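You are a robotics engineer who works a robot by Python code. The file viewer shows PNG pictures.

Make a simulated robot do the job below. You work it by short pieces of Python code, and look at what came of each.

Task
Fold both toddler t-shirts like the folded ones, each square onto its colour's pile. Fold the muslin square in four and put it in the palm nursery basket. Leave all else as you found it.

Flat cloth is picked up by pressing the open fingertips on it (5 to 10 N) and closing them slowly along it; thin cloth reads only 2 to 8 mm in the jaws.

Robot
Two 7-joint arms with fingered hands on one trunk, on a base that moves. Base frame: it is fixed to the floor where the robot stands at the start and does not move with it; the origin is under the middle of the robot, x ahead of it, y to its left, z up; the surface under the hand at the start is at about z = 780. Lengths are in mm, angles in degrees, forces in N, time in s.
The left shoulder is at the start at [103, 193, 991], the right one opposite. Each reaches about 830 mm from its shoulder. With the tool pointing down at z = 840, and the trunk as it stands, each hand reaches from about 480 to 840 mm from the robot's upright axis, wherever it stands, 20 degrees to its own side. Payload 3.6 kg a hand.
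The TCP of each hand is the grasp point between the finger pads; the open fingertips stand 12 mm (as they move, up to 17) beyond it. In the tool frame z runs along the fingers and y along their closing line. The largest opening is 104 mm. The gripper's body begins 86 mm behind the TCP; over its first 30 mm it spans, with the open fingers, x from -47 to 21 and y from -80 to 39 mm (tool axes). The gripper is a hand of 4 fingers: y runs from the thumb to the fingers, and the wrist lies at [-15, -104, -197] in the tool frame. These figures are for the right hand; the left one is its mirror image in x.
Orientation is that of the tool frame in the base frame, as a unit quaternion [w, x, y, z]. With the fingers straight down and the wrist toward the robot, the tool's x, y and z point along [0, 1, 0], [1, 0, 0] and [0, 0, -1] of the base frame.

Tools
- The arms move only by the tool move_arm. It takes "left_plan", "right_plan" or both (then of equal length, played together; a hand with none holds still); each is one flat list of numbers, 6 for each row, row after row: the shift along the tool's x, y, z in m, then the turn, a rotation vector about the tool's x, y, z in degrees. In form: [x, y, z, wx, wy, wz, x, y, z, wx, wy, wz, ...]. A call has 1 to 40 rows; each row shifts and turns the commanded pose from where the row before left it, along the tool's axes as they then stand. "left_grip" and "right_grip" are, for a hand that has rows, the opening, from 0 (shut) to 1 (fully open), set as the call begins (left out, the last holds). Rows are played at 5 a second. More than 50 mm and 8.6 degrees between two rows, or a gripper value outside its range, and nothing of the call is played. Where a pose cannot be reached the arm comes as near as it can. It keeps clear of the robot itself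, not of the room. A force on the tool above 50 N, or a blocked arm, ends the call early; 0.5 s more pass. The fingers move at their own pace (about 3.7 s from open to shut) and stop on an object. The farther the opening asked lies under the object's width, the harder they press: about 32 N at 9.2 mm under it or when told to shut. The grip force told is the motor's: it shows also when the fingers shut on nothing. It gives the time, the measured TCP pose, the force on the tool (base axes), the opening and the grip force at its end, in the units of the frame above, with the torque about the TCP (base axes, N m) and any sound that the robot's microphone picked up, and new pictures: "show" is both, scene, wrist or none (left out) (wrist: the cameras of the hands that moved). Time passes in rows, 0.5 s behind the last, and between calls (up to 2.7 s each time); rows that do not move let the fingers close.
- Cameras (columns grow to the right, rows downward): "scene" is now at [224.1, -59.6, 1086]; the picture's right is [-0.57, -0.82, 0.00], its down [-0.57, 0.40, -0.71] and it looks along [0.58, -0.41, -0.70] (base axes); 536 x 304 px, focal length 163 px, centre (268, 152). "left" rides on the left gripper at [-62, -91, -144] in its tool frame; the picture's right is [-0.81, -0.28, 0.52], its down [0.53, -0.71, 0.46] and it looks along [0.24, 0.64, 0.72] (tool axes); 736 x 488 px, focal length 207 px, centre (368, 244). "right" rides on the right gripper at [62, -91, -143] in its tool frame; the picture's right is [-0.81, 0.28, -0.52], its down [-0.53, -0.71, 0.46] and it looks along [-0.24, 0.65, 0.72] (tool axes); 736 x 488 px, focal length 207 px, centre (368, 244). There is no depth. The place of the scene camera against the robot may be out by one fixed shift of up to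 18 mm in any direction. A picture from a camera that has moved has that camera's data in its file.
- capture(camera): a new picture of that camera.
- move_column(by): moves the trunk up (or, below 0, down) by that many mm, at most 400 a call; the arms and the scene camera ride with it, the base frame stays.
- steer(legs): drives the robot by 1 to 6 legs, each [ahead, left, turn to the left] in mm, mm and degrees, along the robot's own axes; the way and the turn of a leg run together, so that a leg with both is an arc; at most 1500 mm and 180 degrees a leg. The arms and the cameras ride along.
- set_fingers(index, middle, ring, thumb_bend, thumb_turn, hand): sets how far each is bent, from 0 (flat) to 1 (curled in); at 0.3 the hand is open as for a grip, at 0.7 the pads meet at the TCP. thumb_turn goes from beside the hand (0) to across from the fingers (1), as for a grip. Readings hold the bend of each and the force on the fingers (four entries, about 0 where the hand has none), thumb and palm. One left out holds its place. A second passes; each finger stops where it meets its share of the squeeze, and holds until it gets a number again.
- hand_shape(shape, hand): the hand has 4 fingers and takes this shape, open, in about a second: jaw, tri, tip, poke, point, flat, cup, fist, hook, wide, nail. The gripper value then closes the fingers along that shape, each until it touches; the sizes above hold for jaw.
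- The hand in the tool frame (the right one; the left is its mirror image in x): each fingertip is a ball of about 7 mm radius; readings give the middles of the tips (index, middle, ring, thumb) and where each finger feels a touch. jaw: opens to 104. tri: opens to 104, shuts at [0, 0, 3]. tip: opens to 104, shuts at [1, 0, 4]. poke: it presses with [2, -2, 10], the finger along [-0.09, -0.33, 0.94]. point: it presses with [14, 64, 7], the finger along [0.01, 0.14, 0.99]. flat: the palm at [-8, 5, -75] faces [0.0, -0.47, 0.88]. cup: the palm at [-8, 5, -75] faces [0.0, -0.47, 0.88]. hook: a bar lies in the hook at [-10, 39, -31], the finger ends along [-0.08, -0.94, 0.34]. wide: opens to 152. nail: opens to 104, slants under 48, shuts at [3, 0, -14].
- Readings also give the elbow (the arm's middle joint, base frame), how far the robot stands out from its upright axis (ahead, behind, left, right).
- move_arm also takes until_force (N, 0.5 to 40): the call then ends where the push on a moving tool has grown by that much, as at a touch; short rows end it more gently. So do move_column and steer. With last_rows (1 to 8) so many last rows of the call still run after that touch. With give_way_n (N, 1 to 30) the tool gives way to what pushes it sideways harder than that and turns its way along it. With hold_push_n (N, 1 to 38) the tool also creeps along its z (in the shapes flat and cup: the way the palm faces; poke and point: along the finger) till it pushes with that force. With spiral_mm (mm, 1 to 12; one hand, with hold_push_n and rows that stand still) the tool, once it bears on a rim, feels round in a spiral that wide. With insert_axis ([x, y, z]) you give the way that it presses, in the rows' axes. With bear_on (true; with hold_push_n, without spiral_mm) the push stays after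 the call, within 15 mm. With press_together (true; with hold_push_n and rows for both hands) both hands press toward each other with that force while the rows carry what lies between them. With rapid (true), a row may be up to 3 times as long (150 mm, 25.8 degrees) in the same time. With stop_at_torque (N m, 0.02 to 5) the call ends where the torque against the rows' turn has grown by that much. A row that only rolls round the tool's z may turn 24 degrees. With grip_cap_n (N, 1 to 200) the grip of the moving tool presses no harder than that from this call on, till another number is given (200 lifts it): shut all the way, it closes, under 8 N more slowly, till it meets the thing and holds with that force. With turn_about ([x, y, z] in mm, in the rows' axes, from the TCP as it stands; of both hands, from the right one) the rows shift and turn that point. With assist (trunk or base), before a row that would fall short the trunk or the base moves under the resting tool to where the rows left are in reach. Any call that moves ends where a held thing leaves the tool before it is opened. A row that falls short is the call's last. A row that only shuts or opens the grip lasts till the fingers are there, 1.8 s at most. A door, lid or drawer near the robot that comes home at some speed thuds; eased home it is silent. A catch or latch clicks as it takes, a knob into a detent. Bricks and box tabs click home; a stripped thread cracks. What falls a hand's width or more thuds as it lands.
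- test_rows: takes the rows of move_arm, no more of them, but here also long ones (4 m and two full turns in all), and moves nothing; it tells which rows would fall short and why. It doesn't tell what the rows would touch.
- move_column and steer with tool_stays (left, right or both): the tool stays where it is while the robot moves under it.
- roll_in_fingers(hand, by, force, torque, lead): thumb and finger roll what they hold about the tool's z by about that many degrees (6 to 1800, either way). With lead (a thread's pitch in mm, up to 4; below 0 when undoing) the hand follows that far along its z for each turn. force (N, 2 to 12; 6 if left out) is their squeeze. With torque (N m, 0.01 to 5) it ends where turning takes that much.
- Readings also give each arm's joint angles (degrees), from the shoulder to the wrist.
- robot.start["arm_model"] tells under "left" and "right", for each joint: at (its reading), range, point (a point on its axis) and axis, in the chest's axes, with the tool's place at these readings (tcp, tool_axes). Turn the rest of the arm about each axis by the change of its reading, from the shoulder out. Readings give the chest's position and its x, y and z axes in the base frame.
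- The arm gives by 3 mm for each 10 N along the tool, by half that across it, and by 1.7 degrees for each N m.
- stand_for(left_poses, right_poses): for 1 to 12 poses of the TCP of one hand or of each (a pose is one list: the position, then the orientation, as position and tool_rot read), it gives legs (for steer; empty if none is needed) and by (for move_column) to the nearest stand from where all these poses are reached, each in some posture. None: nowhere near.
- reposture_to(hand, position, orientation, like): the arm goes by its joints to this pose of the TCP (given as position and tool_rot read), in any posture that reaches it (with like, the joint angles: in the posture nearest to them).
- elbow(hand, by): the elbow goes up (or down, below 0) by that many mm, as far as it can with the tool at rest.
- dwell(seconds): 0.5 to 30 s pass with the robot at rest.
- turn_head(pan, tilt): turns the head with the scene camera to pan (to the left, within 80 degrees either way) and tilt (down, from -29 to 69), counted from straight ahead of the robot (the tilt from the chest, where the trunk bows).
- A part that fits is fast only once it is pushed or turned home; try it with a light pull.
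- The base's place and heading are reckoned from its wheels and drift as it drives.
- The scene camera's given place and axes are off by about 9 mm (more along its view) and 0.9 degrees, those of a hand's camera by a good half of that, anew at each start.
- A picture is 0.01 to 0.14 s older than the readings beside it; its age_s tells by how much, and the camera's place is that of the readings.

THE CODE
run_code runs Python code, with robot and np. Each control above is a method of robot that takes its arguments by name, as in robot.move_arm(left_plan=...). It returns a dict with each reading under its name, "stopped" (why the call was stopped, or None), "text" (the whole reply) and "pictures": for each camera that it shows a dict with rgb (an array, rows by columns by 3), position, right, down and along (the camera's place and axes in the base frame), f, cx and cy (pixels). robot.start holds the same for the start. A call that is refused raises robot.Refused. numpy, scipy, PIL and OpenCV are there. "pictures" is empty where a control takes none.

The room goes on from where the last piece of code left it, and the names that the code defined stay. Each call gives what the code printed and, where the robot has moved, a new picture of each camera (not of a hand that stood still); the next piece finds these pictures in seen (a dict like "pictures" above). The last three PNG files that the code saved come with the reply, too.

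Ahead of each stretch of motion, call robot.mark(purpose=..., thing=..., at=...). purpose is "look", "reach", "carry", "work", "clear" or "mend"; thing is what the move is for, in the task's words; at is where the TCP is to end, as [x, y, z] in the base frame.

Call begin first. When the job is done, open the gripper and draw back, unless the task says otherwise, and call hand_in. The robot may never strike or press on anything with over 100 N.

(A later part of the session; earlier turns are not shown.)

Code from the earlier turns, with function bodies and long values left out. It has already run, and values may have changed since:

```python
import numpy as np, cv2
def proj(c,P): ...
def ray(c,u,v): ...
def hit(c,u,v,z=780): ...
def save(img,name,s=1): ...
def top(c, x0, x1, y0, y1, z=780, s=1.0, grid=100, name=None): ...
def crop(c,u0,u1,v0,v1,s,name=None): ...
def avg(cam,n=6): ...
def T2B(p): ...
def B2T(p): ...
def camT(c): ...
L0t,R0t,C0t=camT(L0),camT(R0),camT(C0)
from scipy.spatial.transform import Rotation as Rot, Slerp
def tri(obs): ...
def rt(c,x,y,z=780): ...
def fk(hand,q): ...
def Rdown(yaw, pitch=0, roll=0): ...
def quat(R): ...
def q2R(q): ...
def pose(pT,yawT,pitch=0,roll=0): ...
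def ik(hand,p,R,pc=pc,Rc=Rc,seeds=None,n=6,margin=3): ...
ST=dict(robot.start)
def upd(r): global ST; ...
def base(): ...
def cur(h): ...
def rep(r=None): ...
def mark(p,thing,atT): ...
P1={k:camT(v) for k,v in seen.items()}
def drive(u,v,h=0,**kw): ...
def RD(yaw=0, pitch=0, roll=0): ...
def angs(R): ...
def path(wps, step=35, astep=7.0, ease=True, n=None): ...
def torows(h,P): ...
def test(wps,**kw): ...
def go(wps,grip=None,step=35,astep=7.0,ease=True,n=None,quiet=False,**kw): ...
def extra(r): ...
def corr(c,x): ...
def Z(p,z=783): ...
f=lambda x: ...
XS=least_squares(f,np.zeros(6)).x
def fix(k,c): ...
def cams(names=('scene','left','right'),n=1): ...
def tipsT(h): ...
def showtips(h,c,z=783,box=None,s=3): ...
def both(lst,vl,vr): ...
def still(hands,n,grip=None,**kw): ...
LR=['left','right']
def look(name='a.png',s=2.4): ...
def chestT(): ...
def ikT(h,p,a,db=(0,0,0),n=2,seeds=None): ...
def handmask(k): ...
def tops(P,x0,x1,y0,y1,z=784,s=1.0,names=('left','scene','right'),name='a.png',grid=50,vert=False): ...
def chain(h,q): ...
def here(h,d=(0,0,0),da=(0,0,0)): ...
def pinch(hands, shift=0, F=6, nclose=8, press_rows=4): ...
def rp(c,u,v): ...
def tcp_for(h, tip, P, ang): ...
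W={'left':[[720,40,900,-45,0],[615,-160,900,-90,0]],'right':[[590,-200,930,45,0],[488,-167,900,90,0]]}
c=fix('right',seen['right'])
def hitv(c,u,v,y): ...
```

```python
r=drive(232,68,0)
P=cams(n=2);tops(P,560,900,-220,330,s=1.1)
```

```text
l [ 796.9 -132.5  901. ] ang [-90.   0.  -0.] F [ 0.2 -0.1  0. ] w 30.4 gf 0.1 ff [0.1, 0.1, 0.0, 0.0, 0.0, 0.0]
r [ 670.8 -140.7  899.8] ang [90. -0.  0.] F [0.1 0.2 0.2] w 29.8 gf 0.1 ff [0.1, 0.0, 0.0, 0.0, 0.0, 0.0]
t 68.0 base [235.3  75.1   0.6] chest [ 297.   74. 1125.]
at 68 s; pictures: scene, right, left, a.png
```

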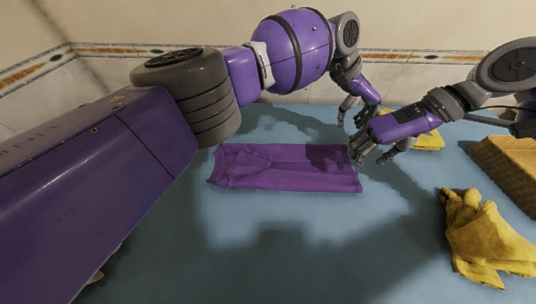

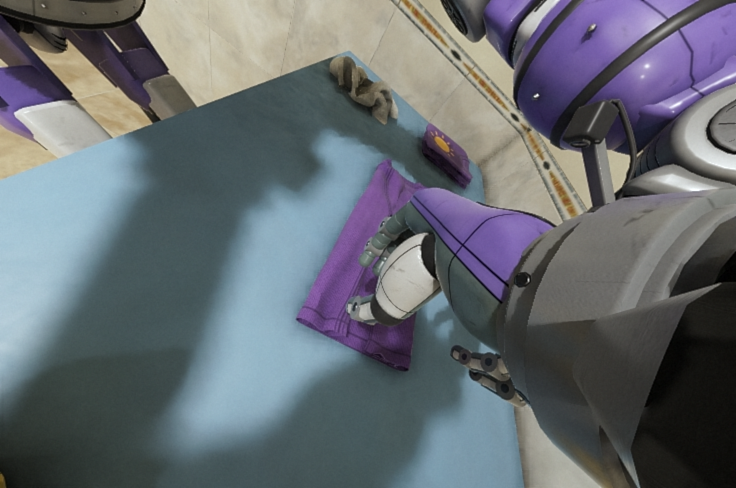

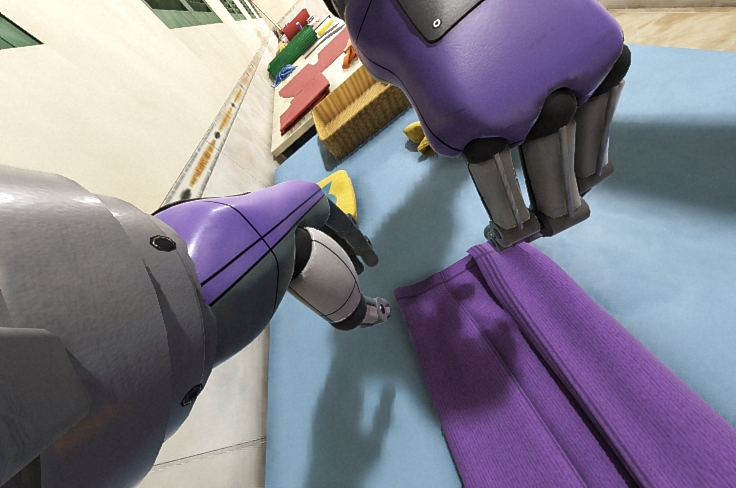

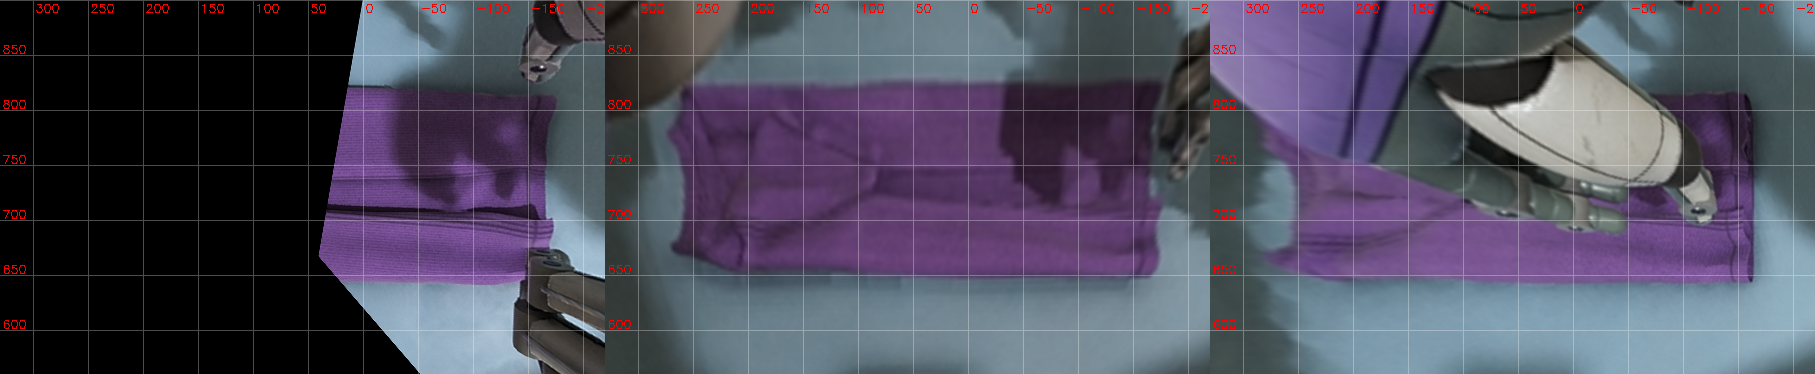

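```python
def two(lst,ul,ur,yl=-90,yr=90): return {'left':[[ul,w[0],w[1],yl] for w in lst],'right':[[ur,w[0],w[1],yr] for w in lst]}
test(two([[-135,798],[-122,798],[-30,895],[75,965],[180,895],[262,815]],786,666),step=40)
r=go(two([[-135,830],[-135,798]],786,666),step=25,quiet=True)
mark('work','purple t-shirt',[666,262,815])
r=pinch(LR,shift={'left':-13,'right':13},nclose=6)
r=go(two([[-112,820],[-70,865]],787,666),step=20)
```

```text
18 rows every row is in reach
left fingertips at the last pose, as now bent (base frame): [[773.0, -261.0, 811.0], [787.0, -271.0, 811.0], [800.0, -281.0, 815.0], [805.0, -226.0, 812.0]]
right fingertips at the last pose, as now bent (base frame): [[702.0, -154.0, 811.0], [716.0, -164.0, 811.0], [730.0, -172.0, 815.0], [680.0, -195.0, 812.0]]
pressed [([785.5, -136.1, 795.6], 6.1), ([665.6, -134.7, 795.9], 4.6)]
l [ 786.2 -122.7  796.4] ang [-90.   0.   0.] F [-0.3 -0.3  6.3] w 0.0 gf 32.3 ff [0.0, 0.0, 0.0, 0.0, 0.1, 0.1]
r [ 667.2 -122.4  796.8] ang [90. -0. -0.] F [ 1.2 -0.4  6. ] w 0.0 gf 31.8 ff [0.0, 0.1, 0.1, 0.0, 0.0, 0.0]
t 73.5 base [235.8  75.2   0.6] chest [ 297.   74. 1125.]
l [787.6 -69.4 861.7] ang [-90.  -0.   0.] F [-0.8 -0.3 -0.1] w 0.0 gf 31.9 ff [0.0, 0.1, 0.1, 0.0, 0.0, 0.0]
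r [664.8 -69.9 863.3] ang [90.  0.  0.] F [ 0.7 -0.1  0. ] w 0.0 gf 32.2 ff [0.0, 0.0, 0.1, 0.0, 0.0, 0.0]
t 75.6 base [235.7  75.2   0.6] chest [ 297.   74. 1125.]
at 76 s; pictures: scene, right, left
```

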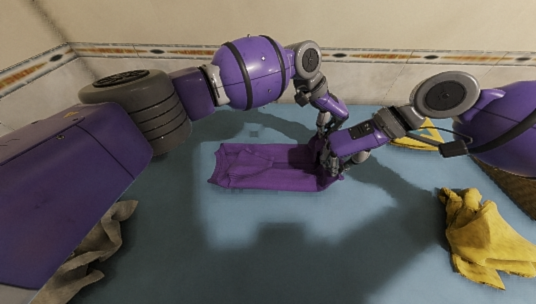

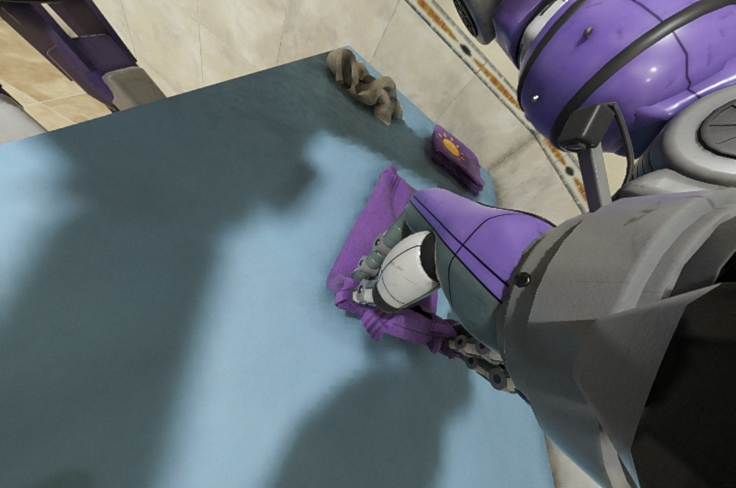

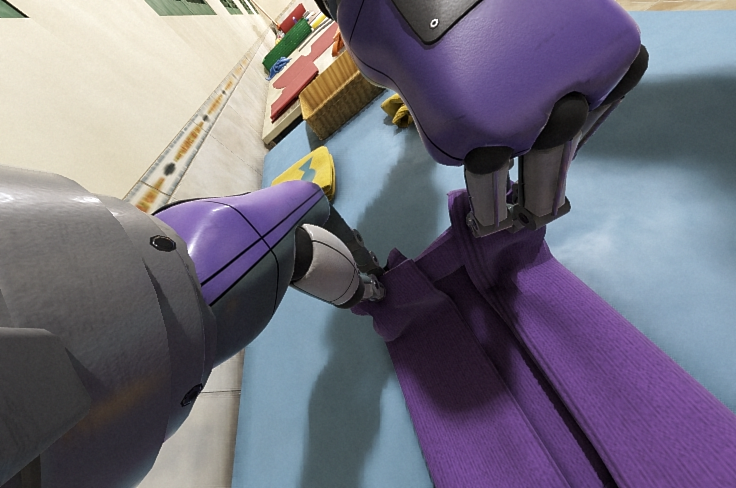

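```python
L=[[-10,920,0],[75,968,10],[170,905,20],[240,835,28],[266,816,30]]
W={'left':[[787,w[0],w[1],-90,w[2]] for w in L],'right':[[666,w[0],w[1],90,-w[2]] for w in L]}
test(W,step=22)
r=go(W,step=22)
P=cams(n=2);tops(P,560,900,-50,400,s=1.2,z=790)
```

```text
22 rows every row is in reach
left fingertips at the last pose, as now bent (base frame): [[783.0, -246.0, 815.0], [800.0, -254.0, 814.0], [816.0, -259.0, 816.0], [796.0, -239.0, 808.0]]
right fingertips at the last pose, as now bent (base frame): [[691.0, -168.0, 812.0], [705.0, -177.0, 810.0], [719.0, -188.0, 817.0], [689.0, -183.0, 820.0]]
l [785.8 265.3 816.5] ang [-90.  30.  -0.] F [ 0.  -0.6  1. ] w 0.0 gf 31.7 ff [0.0, 0.0, 0.0, 0.0, 0.0, 0.0]
r [666.5 265.7 817.3] ang [ 90. -30.  -0.] F [ 0.6 -0.   0. ] w 0.0 gf 32.1 ff [0.0, 0.0, 0.1, 0.1, 0.0, 0.0]
t 80.6 base [235.8  75.1   0.6] chest [ 297.   74. 1125.]
at 83 s; pictures: scene, right, left, a.png
```

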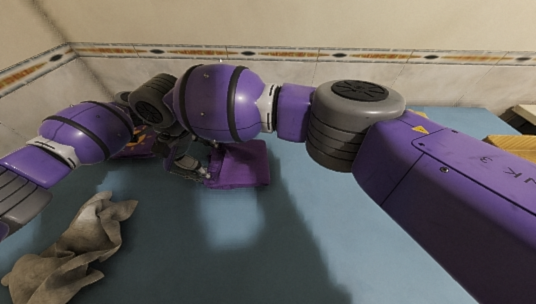

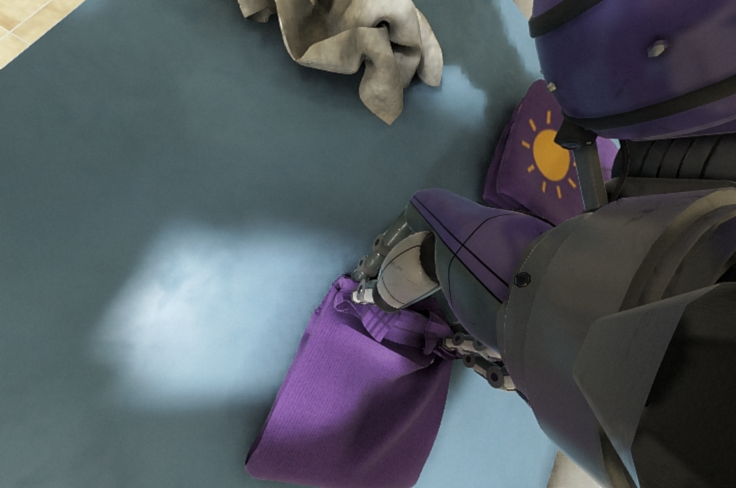

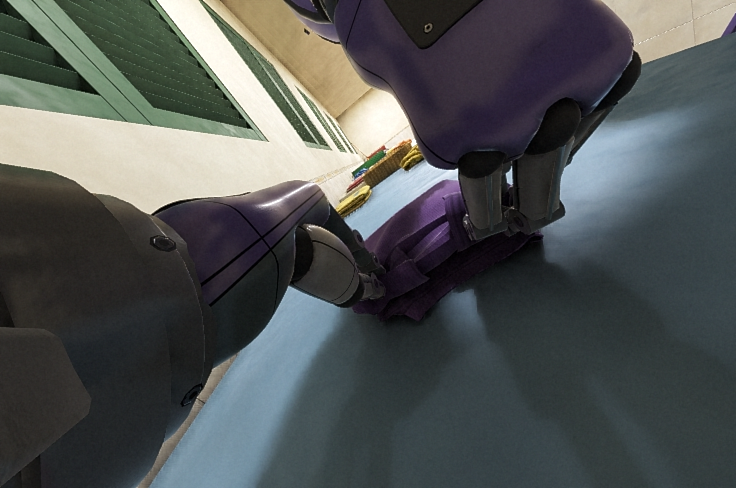

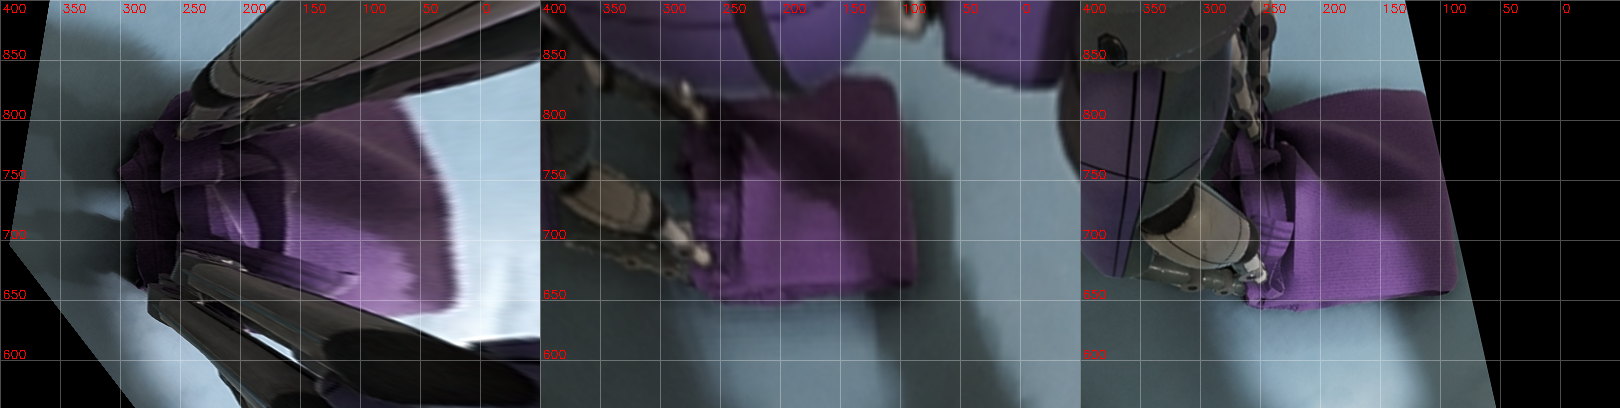

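```python
mark('clear','purple t-shirt',[666,320,880])
def LRw(L,ul=787,ur=666): return {'left':[[ul,w[0],w[1],-90,w[2]] for w in L],'right':[[ur,w[0],w[1],90,-w[2]] for w in L]}
r=go(LRw([[278,820,18]]),n=6,ease=False,grip=0.3,quiet=True)
W=LRw([[300,816,8],[330,816,5],[335,850,0],[300,910,0]])
test(W,step=18)
r=go(W,step=18)
P=cams(n=2);tops(P,560,900,-50,400,s=1.2,z=795)
```

```text
12 rows every row is in reach
left fingertips at the last pose, as now bent (base frame): [[795.0, -230.0, 905.0], [809.0, -240.0, 905.0], [822.0, -250.0, 909.0], [827.0, -196.0, 906.0]]
right fingertips at the last pose, as now bent (base frame): [[725.0, -122.0, 906.0], [738.0, -132.0, 906.0], [752.0, -142.0, 910.0], [702.0, -164.0, 907.0]]
l [786.6 299.4 909.2] ang [-90.   0.   0.] F [0.3 0.2 0.1] w 33.1 gf 0.0 ff [0.0, 0.0, 0.1, 0.0, 0.1, 0.0]
r [666.3 300.  909.6] ang [90. -0.  0.] F [ 0.1  0.2 -0.3] w 32.9 gf 0.1 ff [0.0, 0.1, 0.0, 0.0, 0.0, 0.0]
t 88.7 base [235.7  75.2   0.6] chest [ 297.   74. 1126.]
at 89 s; pictures: scene, right, left, a.png
```

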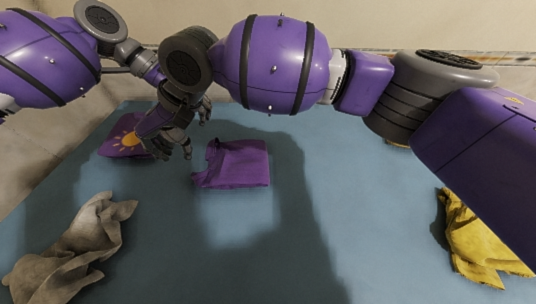

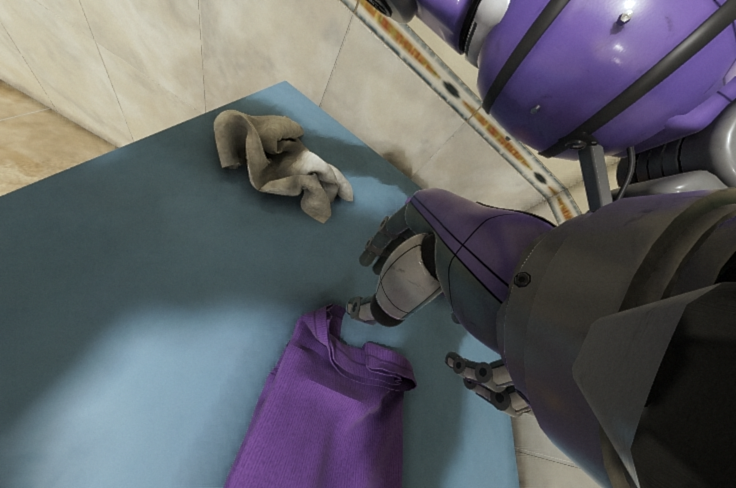

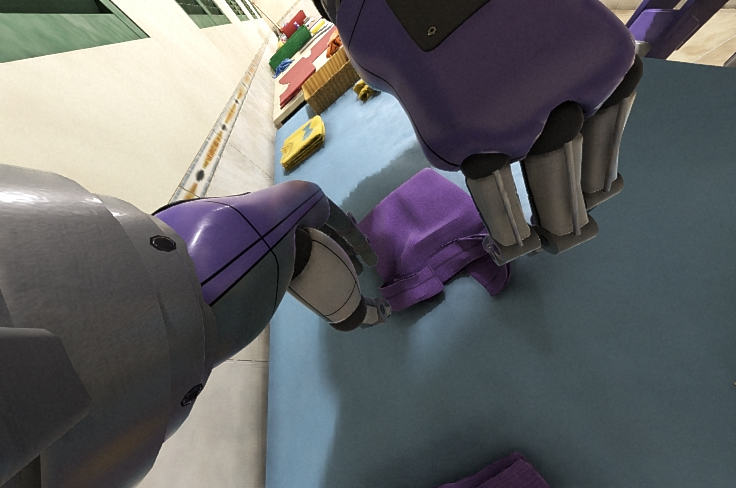

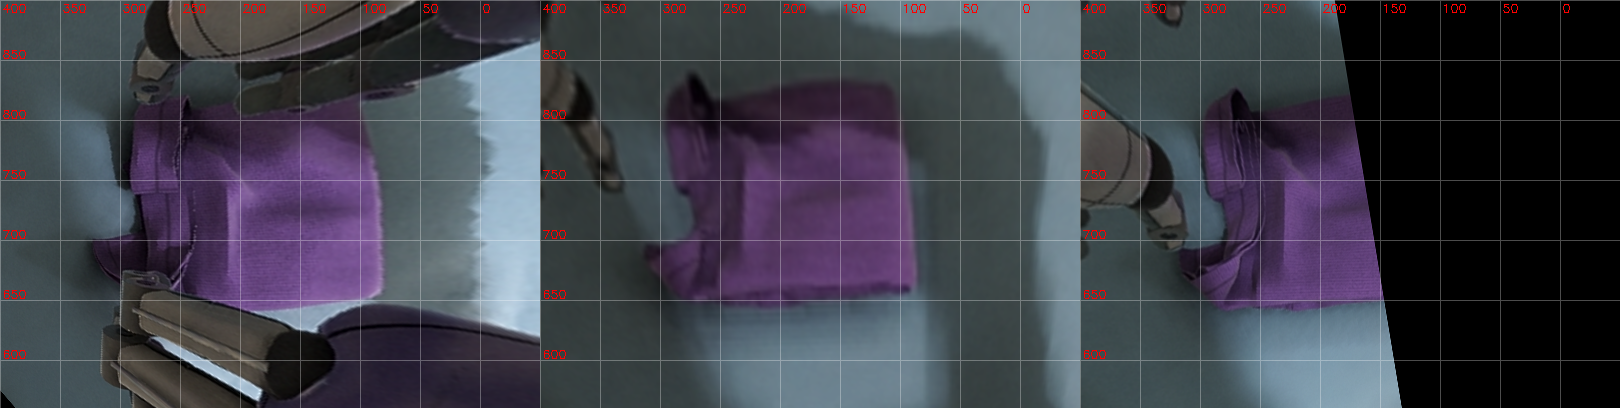

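```python
db=np.array([5,140,0])
def sh(w,db): return [list(np.array(x[:3])-db)+list(x[3:]) for x in w]
WL=[[805,122,900,-104,-9],[805,122,800,-104,-9],[805,147,804,-104,-9],[790,230,1060,-104,0]]
WR=[[678,108,900,-64,-9],[678,108,800,-64,-9],[678,133,804,-64,-9],[663,216,1060,-64,0]]
W={'left':[[800,150,930,-97,0]]+sh(WL,db),'right':[[620,130,940,10,0]]+sh(WR,db)}
P_=path(W,step=48,astep=8.4,ease=False);print(len(P_['left']))
print(robot.test_rows(**{h+'_plan':torows(h,P_[h]).ravel().tolist() for h in P_})['text'])
def ikB(h,p,a,b,seed=None,dz=0):
    # IK for a supposed base pose b=(u,v,heading)
    pc_,Rc_=chestT();b0=base();Rz=Rot.from_euler('z',b[2]-b0[2],degrees=True).as_matrix()
    pc2=np.array([b[0],b[1],dz])+Rz@(pc_-np.array([b0[0],b0[1],0]));Rc2=Rz@Rc_
    e,q=ik(h,p,RD(*a),pc2,Rc2,seeds=[np.array(seed if seed is not None else [110,45,-75,90,60,-70,45.])],n=2)
    return round(e),q.round(),(pc2+Rc2@fk(h,q)[2][3]).round()
for b in [(240,300,10),(240,340,0),(240,280,15)]:
    print(b)
    for h,p,a in[('left',[945,603,1050],(-14,10,0)),('right',[957,477,1050],(26,10,0)),('left',[750,582,845],(-14,0,0)),('right',[762,456,845],(26,0,0))]:
        print('  ',h,p,ikB(h,p,a,b))
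```

```text
27
every row is in reach
left fingertips at the last pose, as now bent (base frame): [[669.0, -395.0, 1056.0], [680.0, -408.0, 1056.0], [691.0, -421.0, 1060.0], [707.0, -370.0, 1057.0]]
right fingertips at the last pose, as now bent (base frame): [[580.0, -345.0, 1057.0], [564.0, -342.0, 1057.0], [547.0, -339.0, 1061.0], [582.0, -298.0, 1057.0]]
(240, 300, 10)
   left [945, 603, 1050] (0, array([115.,  24., -43.,  53.,  60., -72.,  -6.]), array([ 555.,  659., 1101.]))
   right [957, 477, 1050] (9, array([119.,   2., -59.,  53.,  45., -69.,  29.]), array([ 657.,  189., 1117.]))
   left [750, 582, 845] (0, array([ 83.,  55., -55., 110.,  57., -65.,  25.]), array([ 406.,  769., 1006.]))
   right [762, 456, 845] (0, array([ 93.,  15., -70., 100.,  32., -86.,  57.]), array([632., 118., 977.]))
(240, 340, 0)
   left [945, 603, 1050] (0, array([129.,  47., -81.,  71.,  81., -59.,  12.]), array([ 551.,  739., 1150.]))
   right [957, 477, 1050] (19, array([120.,  -5., -61.,  51.,  47., -65.,  27.]), array([ 627.,  197., 1121.]))
   left [750, 582, 845] (0, array([ 97.,  71., -76., 119.,  55., -56.,  42.]), array([ 439.,  816., 1068.]))
   right [762, 456, 845] (1, array([102.,  11., -81.,  97.,  40., -77.,  59.]), array([ 614.,  114., 1015.]))
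(240, 280, 15)
   left [945, 603, 1050] (0, array([121.,  17., -53.,  40.,  70., -66., -13.]), array([ 543.,  631., 1130.]))
   right [957, 477, 1050] (8, array([122.,   8., -65.,  57.,  49., -69.,  35.]), array([ 673.,  174., 1127.]))
   left [750, 582, 845] (0, array([ 81.,  46., -48., 104.,  56., -69.,  16.]), array([394., 736., 979.]))
   right [762, 456, 845] (0, array([ 89.,  16., -64., 101.,  28., -90.,  56.]), array([637., 122., 959.]))
at 89 s; pictures: scene
```

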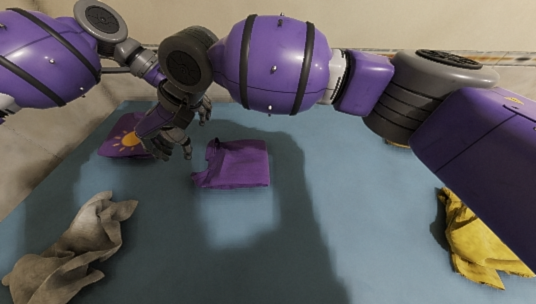

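```python
mark('reach','purple t-shirt',[678,108,800])
W={'left':[[800,150,930,-97,0]]+sh(WL[:1],db),'right':[[620,130,940,10,0]]+sh(WR[:1],db)}
r=go(W,step=40,astep=8.2,grip=0.48,quiet=True)
b=base();r=drive(b[0]+3,b[1]+140,0.6)
P=cams(n=2);tops(P,580,900,0,370,s=1.5,z=795)
print(ST['left_joint angles'],ST['right_joint angles'],B2T(ST['left_elbow']).round())
```

```text
l [802.9 121.6 899.1] ang [-104.   -9.    0.] F [ 0.2 -0.2  0.2] w 48.8 gf 0.1 ff [0.0, 0.1, 0.0, 0.0, 0.0, 0.0]
r [675.6 107.2 900.2] ang [-64.  -9.  -0.] F [0.  0.1 0.1] w 48.6 gf 0.1 ff [0.0, 0.0, 0.0, 0.0, 0.0, 0.1]
t 95.3 base [235.3 209.6   0.7] chest [ 300.  212. 1126.]
[115.9, 1.7, -78.6, 53.1, 101.3, -78.9, -55.3] [136.2, 30.8, -106.5, 121.6, 83.5, -101.3, 152.9] [ 626.  390. 1089.]
at 95 s; pictures: scene, right, left, a.png
```

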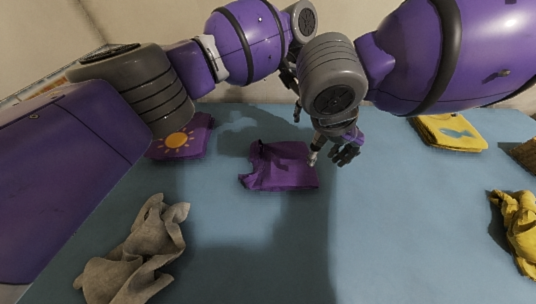

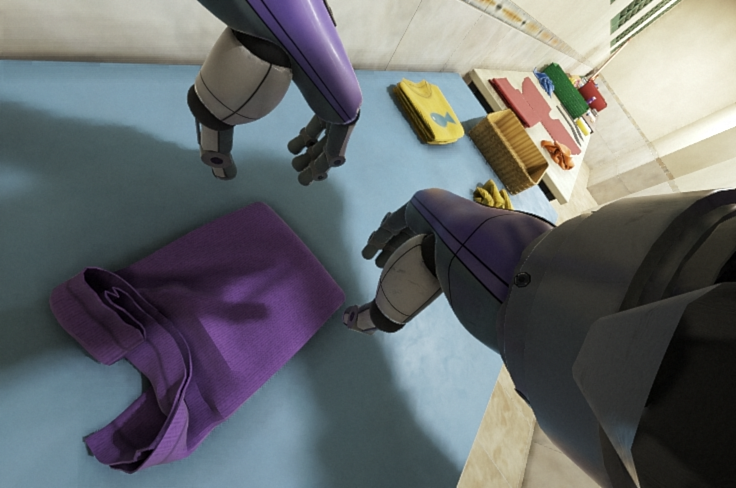

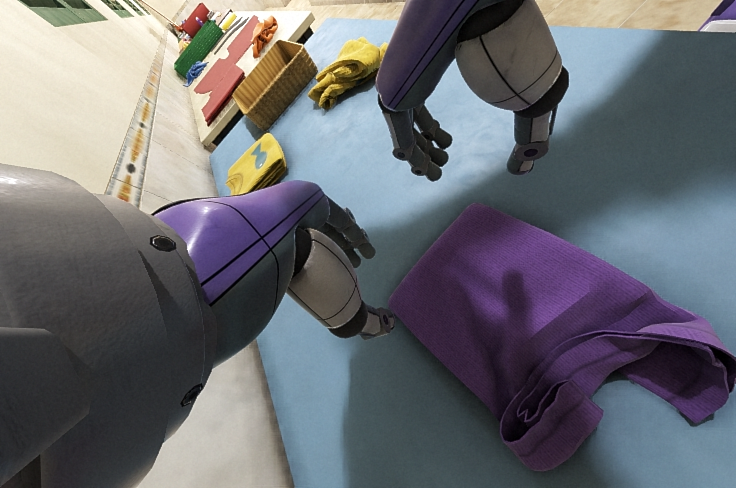

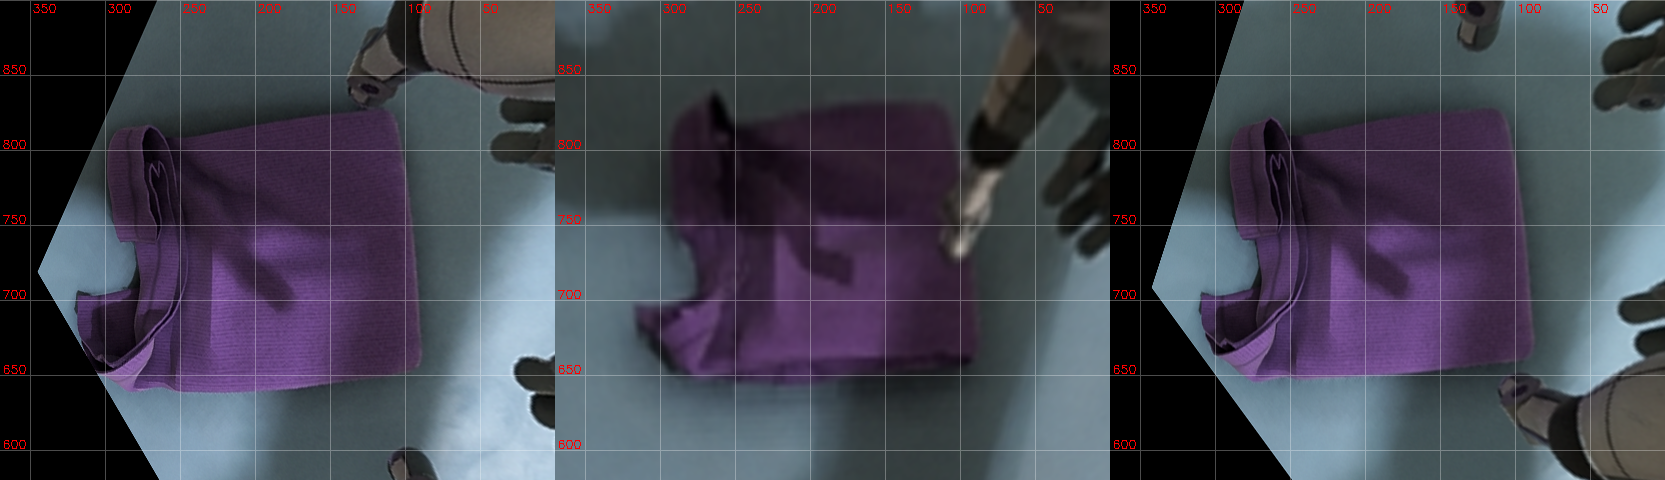

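```python
r=go({'left':[[802,122,815,-104,-9]],'right':[[683,109,815,-64,-9]]},step=30,quiet=True)
r=go({'left':[[802,122,799.5,-104,-9]],'right':[[683,109,799.5,-64,-9]]},n=4,ease=False,until_force=5)
print(tipsT('left').round(),tipsT('right').round())
```

```text
l [801.9 122.1 799.2] ang [-104.   -9.   -0.] F [ 0.3 -0.1  0.6] w 48.8 gf 0.0 ff [0.0, 0.1, 0.0, 0.1, 0.0, 0.0]
r [683.  109.2 800. ] ang [-64.  -9.  -0.] F [-0.3  0.3  0.8] w 48.8 gf 0.0 ff [0.1, 0.0, 0.0, 0.0, 0.0, 0.0]
t 98.0 base [235.3 210.    0.7] chest [ 300.  213. 1126.]
[[788.  94. 791.]
 [805.  89. 790.]
 [821.  85. 794.]
 [810. 154. 801.]] [[702.  84. 790.]
 [687.  77. 791.]
 [671.  68. 794.]
 [668. 139. 803.]]
at 98 s; pictures: scene, right, left
```

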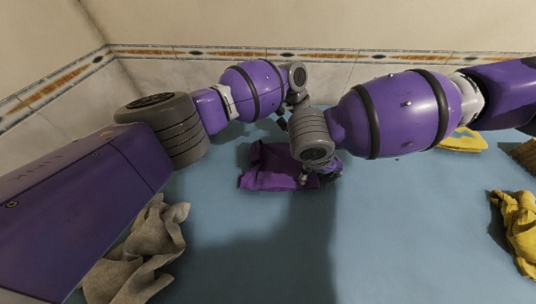

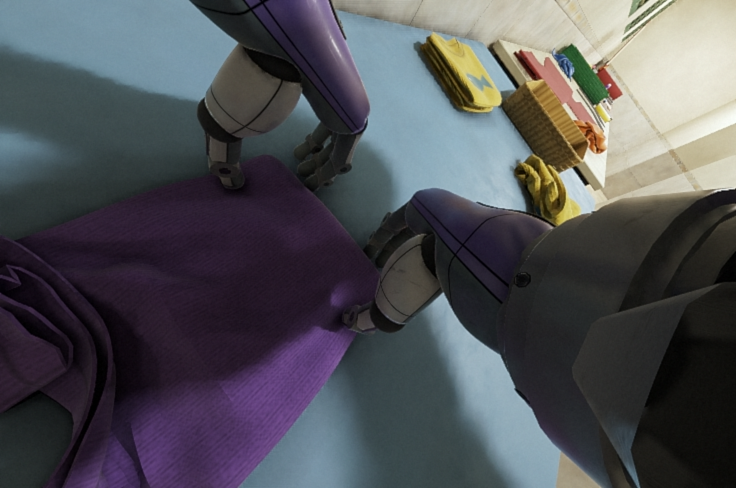

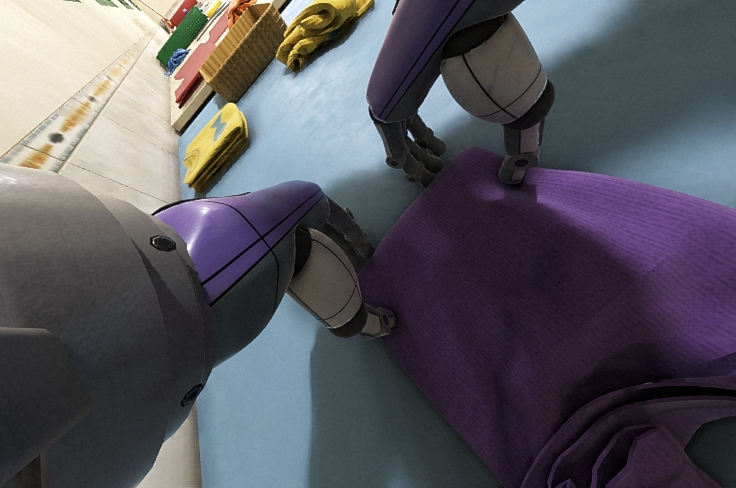

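```python
mark('carry','purple t-shirt',[670,160,880])
r=go({'left':[[806,142,802,-104,-9]],'right':[[675,128,802.5,-64,-9]]},n=9,ease=False,grip=0,quiet=True)
r=still(LR,3)
r=go({'left':[[806,144,825,-104,-6],[803,160,875,-104,0]],'right':[[675,130,825,-64,-6],[672,146,875,-64,0]]},step=15)
```

```text
l [806.  141.2 802.9] ang [-104.   -9.   -0.] F [-2.2 -0.5  1.5] w 0.0 gf 32.1 ff [0.1, 0.0, 0.0, 0.0, 0.0, 0.0]
r [675.3 128.2 802.9] ang [-64.  -9.  -0.] F [2.3 0.1 1.8] w 0.0 gf 32.3 ff [0.0, 0.0, 0.0, 0.0, 0.1, 0.0]
t 102.2 base [235.3 210.    0.7] chest [ 300.  213. 1126.]
   left_mean force : [-2.1, 0.79, 1.54]
   right_mean force : [2.11, -1.55, 1.44]
l [802.9 161.  874.2] ang [-104.   -0.   -0.] F [-1.7 -0.2 -0.2] w 0.0 gf 31.9 ff [0.0, 0.1, 0.1, 0.0, 0.0, 0.1]
r [672.  146.  873.8] ang [-64.  -0.   0.] F [ 1.9  0.1 -0.2] w 0.0 gf 31.5 ff [0.0, 0.0, 0.0, 0.0, 0.0, 0.1]
t 104.5 base [235.3 210.    0.7] chest [ 300.  213. 1126.]
at 105 s; pictures: scene, right, left
```

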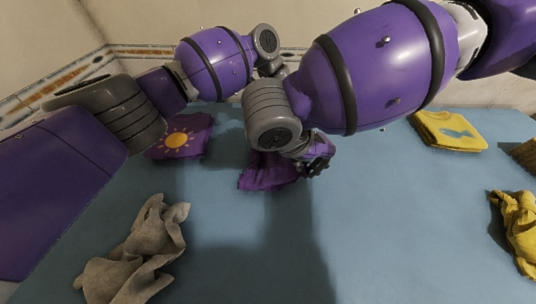

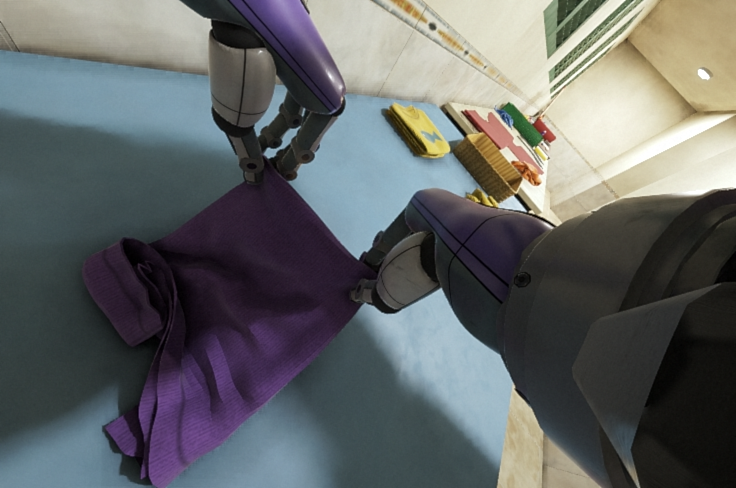

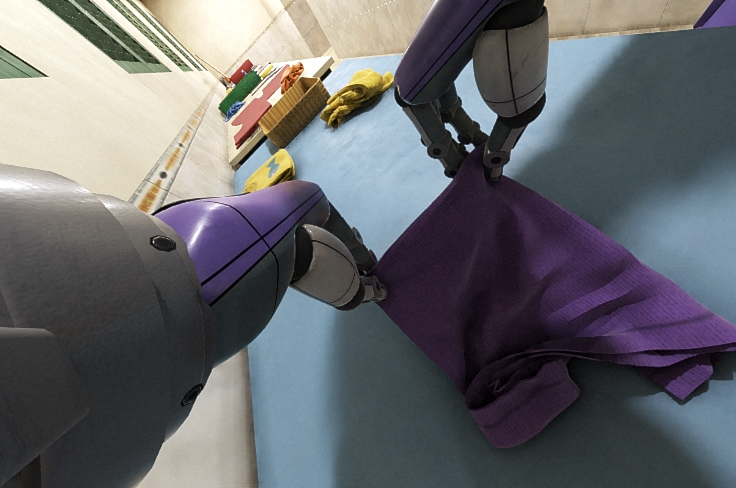

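```python
W={'left':[[796,195,960,-104,0],[788,225,1050,-104,0]],'right':[[668,181,960,-64,0],[661,211,1050,-64,0]]}
test(W,step=22)
r=go(W,step=22)
P=cams(n=2)
save(P['scene']['rgb'],'a.png',2)
```

```text
11 rows every row is in reach
left fingertips at the last pose, as now bent (base frame): [[761.0, -277.0, 1044.0], [773.0, -288.0, 1045.0], [789.0, -298.0, 1049.0], [778.0, -270.0, 1046.0]]
right fingertips at the last pose, as now bent (base frame): [[665.0, -222.0, 1045.0], [649.0, -217.0, 1045.0], [632.0, -210.0, 1049.0], [662.0, -203.0, 1047.0]]
l [ 787.9  226.5 1050.5] ang [-104.    0.    0.] F [-0.3 -0.2  0.3] w 0.0 gf 32.0 ff [0.0, 0.1, 0.0, 0.0, 0.0, 0.0]
r [ 660.6  211.3 1050. ] ang [-64.  -0.  -0.] F [ 1.2  0.2 -0.3] w 0.0 gf 31.6 ff [0.0, 0.1, 0.1, 0.0, 0.0, 0.0]
t 107.4 base [235.3 210.    0.7] chest [ 300.  213. 1126.]
at 108 s; pictures: scene, right, left, a.png
```

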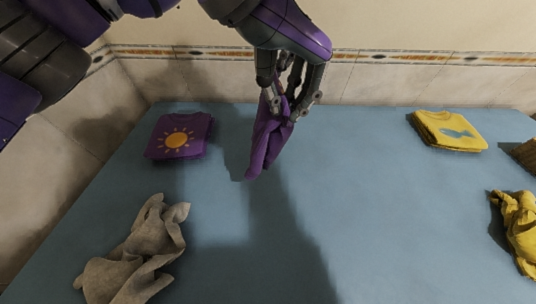

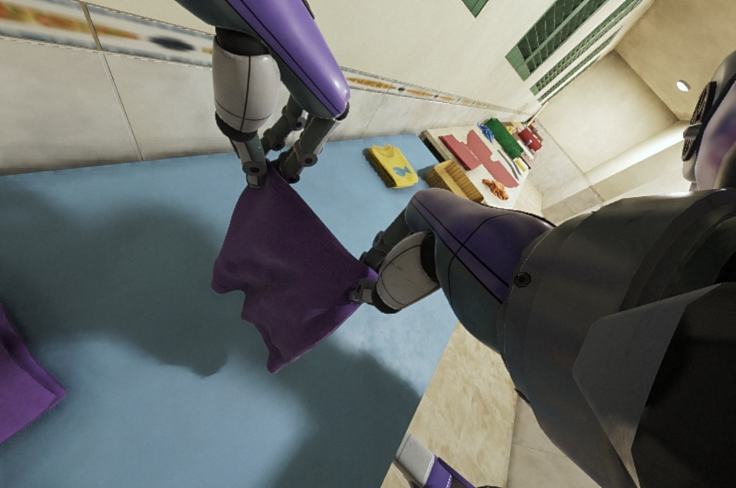

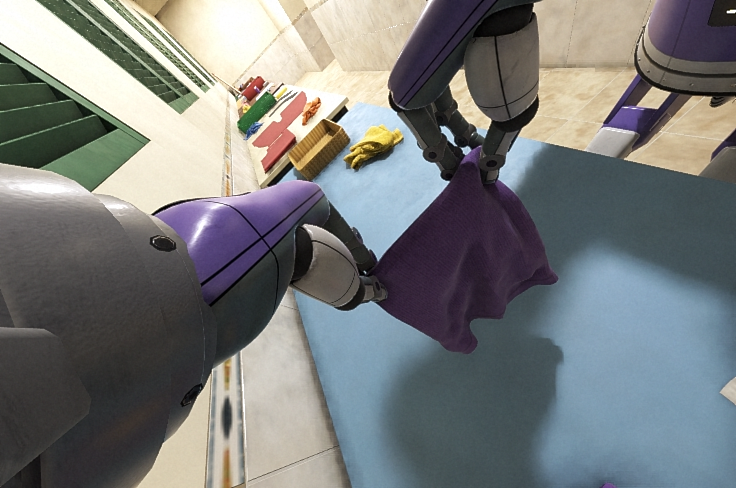

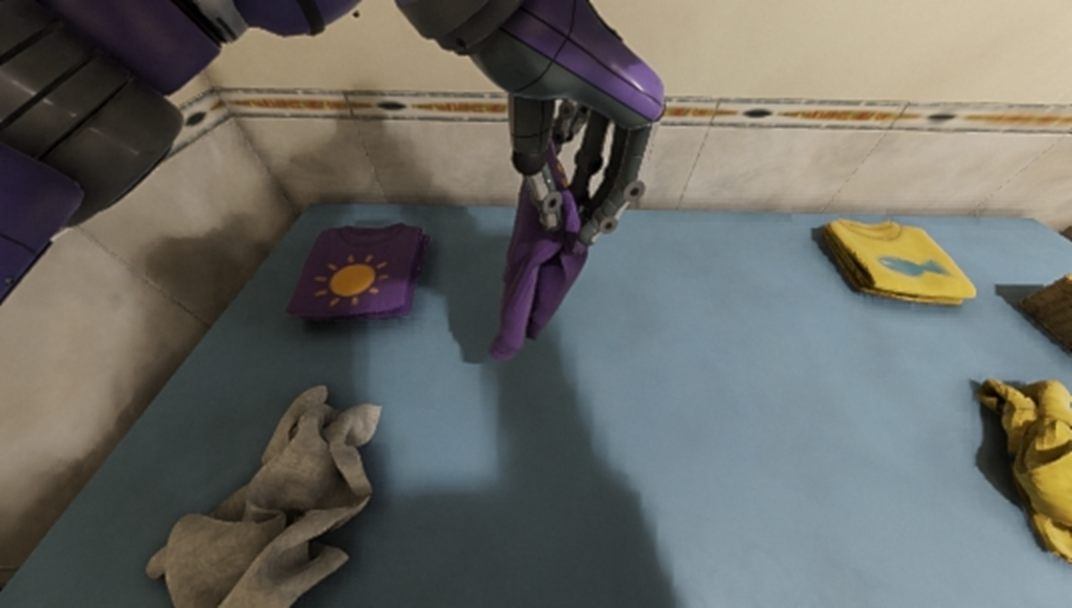

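```python
P=cams(n=5)
def bright(im,g=0.65): return (255*(np.asarray(im)/255.)**g).astype(np.uint8)
a=crop(P['left'],350,580,140,370,3);b=crop(P['right'],190,420,150,380,3);c=crop(P['scene'],225,317,70,185,6)
save(bright(np.hstack([a,b,c])),'a.png')
print(tri([rp(P['left'],557,281),rp(P['right'],272,372),rp(P['scene'],250,179)]))
print(tri([rp(P['left'],470,352),rp(P['right'],214,289)]))
print(P['scene']['position'])
def hitu(c,u,v,x):
    r=ray(c,u,v);p=np.array(c['position']);return (p+r*(x-p[0])/r[0]).round()
print([hitu(P['scene'],267,169,x) for x in (645,670)])
```

```text
(array([636.3, 280. , 866.8]), array([8.4, 0.9, 8.2]))
(array([774.7, 279.6, 841. ]), array([2.2, 2.2]))
[ 448.06458661  228.35991842 1198.86388814]
[array([645., 233., 900.]), array([670., 233., 862.])]
at 108 s; pictures: a.png
```

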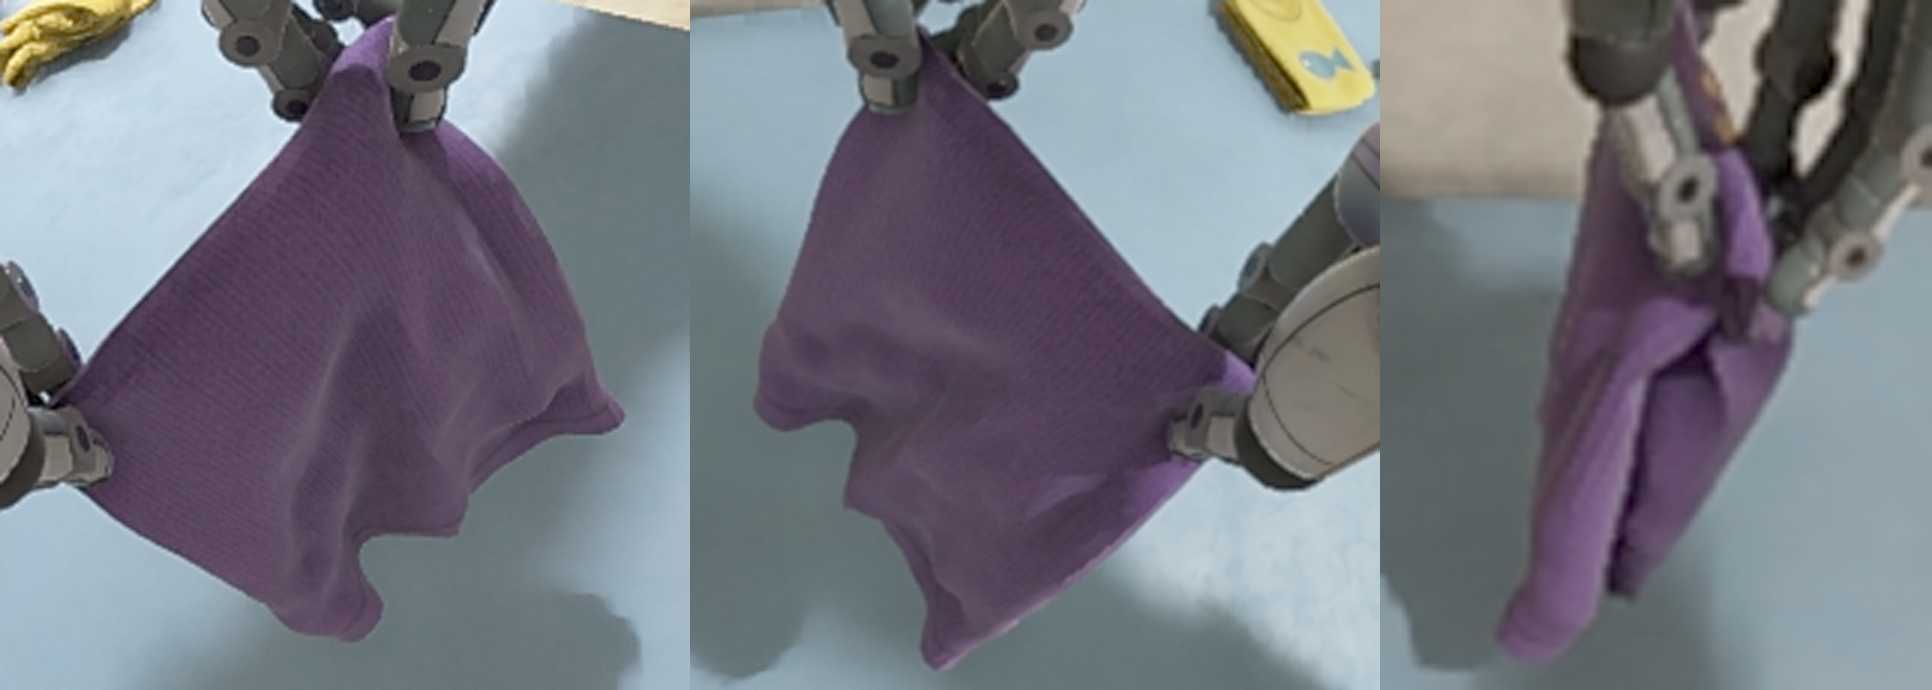

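```python
C0f=corr(C0t,XS)
ims=[crop(L0t,285,345,75,135,6),crop(P1['left'],310,370,105,165,6),crop(P1['right'],310,370,5,65,6),crop(P['scene'],80,140,25,85,6),crop(C0f,75,135,0,60,6)]
save(np.hstack(ims),'a.png')
```

```text
at 108 s; pictures: a.png
```

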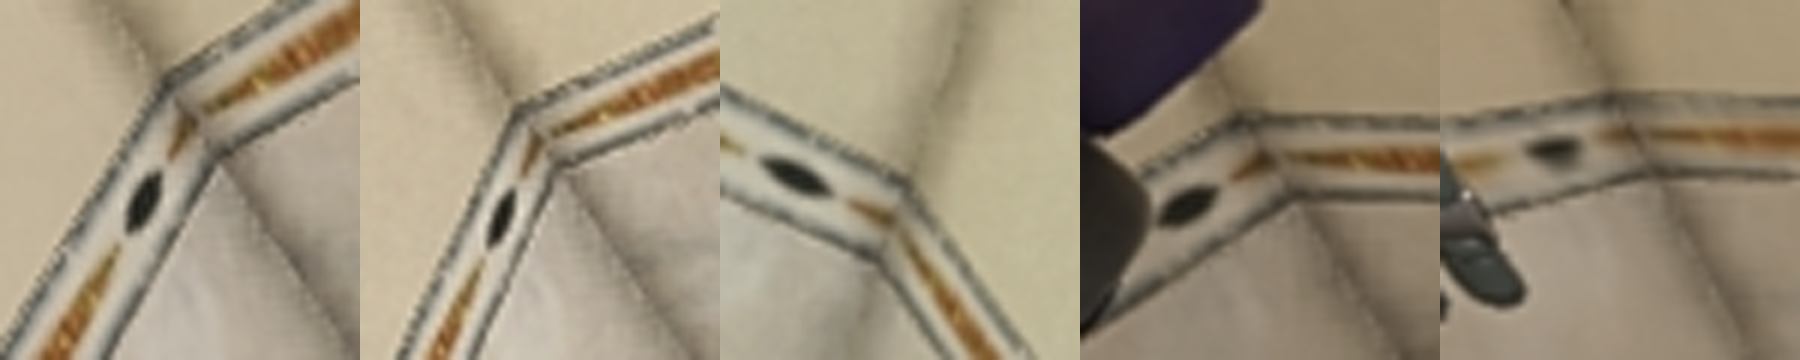

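```python
def cp(c,u0,v0,x,y,s=6): return rp(c,u0+(x+.5)/s-.5,v0+(y+.5)/s-.5)
print(tri([cp(L0t,285,75,145,202),cp(P1['left'],310,105,141,217),cp(P1['right'],310,5,77,177),cp(P['scene'],80,25,108,206),cp(C0f,75,0,113,152)]))
print(tri([cp(L0t,285,75,165,80),cp(P1['left'],310,105,158,108),cp(P1['right'],310,5,184,180),cp(P['scene'],80,25,160,115),cp(C0f,75,0,172,92)]))
def pair(c,z,yaw,pit,d=128,toe=20):
    a=np.radians(yaw);e=np.array([-np.sin(a),np.cos(a)])*d/2
    return [c[0]+e[0],c[1]+e[1],z,yaw-toe,pit,0],[c[0]-e[0],c[1]-e[1],z,yaw+toe,pit,0]
ax=np.array([np.cos(np.radians(5)),np.sin(np.radians(5))]);PC=np.array([842,527.])
for b in [(255,230,15),(255,210,20),(255,250,12)]:
    print(b)
    for s,z,pt in [(150,1040,32),(30,940,15),(-90,842,0)]:
        l,r_=pair(PC+ax*s,z,5,pt,toe=17)
        print('  ',s,ikB('left',l[:3],l[3:],b),ikB('right',r_[:3],r_[3:],b))
```

```text
(array([1010.6,  792.6,  977.4]), array([4.7, 4.8, 3.3, 4.3, 2.2]))
(array([1069.7,  781.7, 1002.5]), array([4.2, 5.3, 3.2, 5.7, 2.1]))
(255, 230, 15)
   150 (0, array([108.,  28., -46.,  54.,  73., -43., -17.]), array([ 525.,  634., 1066.])) (4, array([111.,   5., -63.,  63.,  17., -58.,  52.]), array([ 684.,  143., 1073.]))
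   30 (0, array([ 94.,  43., -47.,  85.,  63., -58.,   4.]), array([ 448.,  688., 1019.])) (0, array([110.,  11., -75.,  84.,  30., -76.,  64.]), array([ 687.,  115., 1057.]))
   -90 (0, array([105.,  61., -83., 105.,  67., -50.,  22.]), array([ 383.,  733., 1069.])) (0, array([ 97.,  10., -75.,  96.,  31., -90.,  70.]), array([667., 117., 991.]))
(255, 210, 20)
   150 (0, array([115.,  19., -55.,  38.,  88., -40., -29.]), array([ 522.,  600., 1096.])) (3, array([111.,  10., -63.,  65.,  17., -60.,  54.]), array([ 697.,  138., 1072.]))
   30 (0, array([106.,  40., -66.,  77.,  74., -48.,   2.]), array([ 437.,  677., 1059.])) (0, array([109.,  15., -75.,  85.,  30., -78.,  66.]), array([ 700.,  112., 1057.]))
   -90 (0, array([ 99.,  53., -73.,  98.,  68., -54.,  14.]), array([ 372.,  707., 1043.])) (1, array([103.,  14., -81.,  97.,  36., -87.,  77.]), array([ 690.,  114., 1018.]))
(255, 250, 12)
   150 (0, array([110.,  36., -58.,  62.,  75., -38.,  -6.]), array([ 521.,  671., 1077.])) (0, array([114.,   4., -68.,  61.,  22., -55.,  53.]), array([ 679.,  148., 1086.]))
   30 (0, array([101.,  52., -62.,  91.,  66., -50.,  14.]), array([ 448.,  724., 1054.])) (0, array([116.,  11., -84.,  84.,  36., -71.,  69.]), array([ 685.,  112., 1085.]))
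   -90 (12, array([ 78.,  57., -47., 105.,  63., -65.,  14.]), array([391., 732., 999.])) (0, array([ 97.,  10., -76.,  97.,  32., -89.,  69.]), array([660., 117., 991.]))
at 108 s; pictures: none, as the robot has not moved
```

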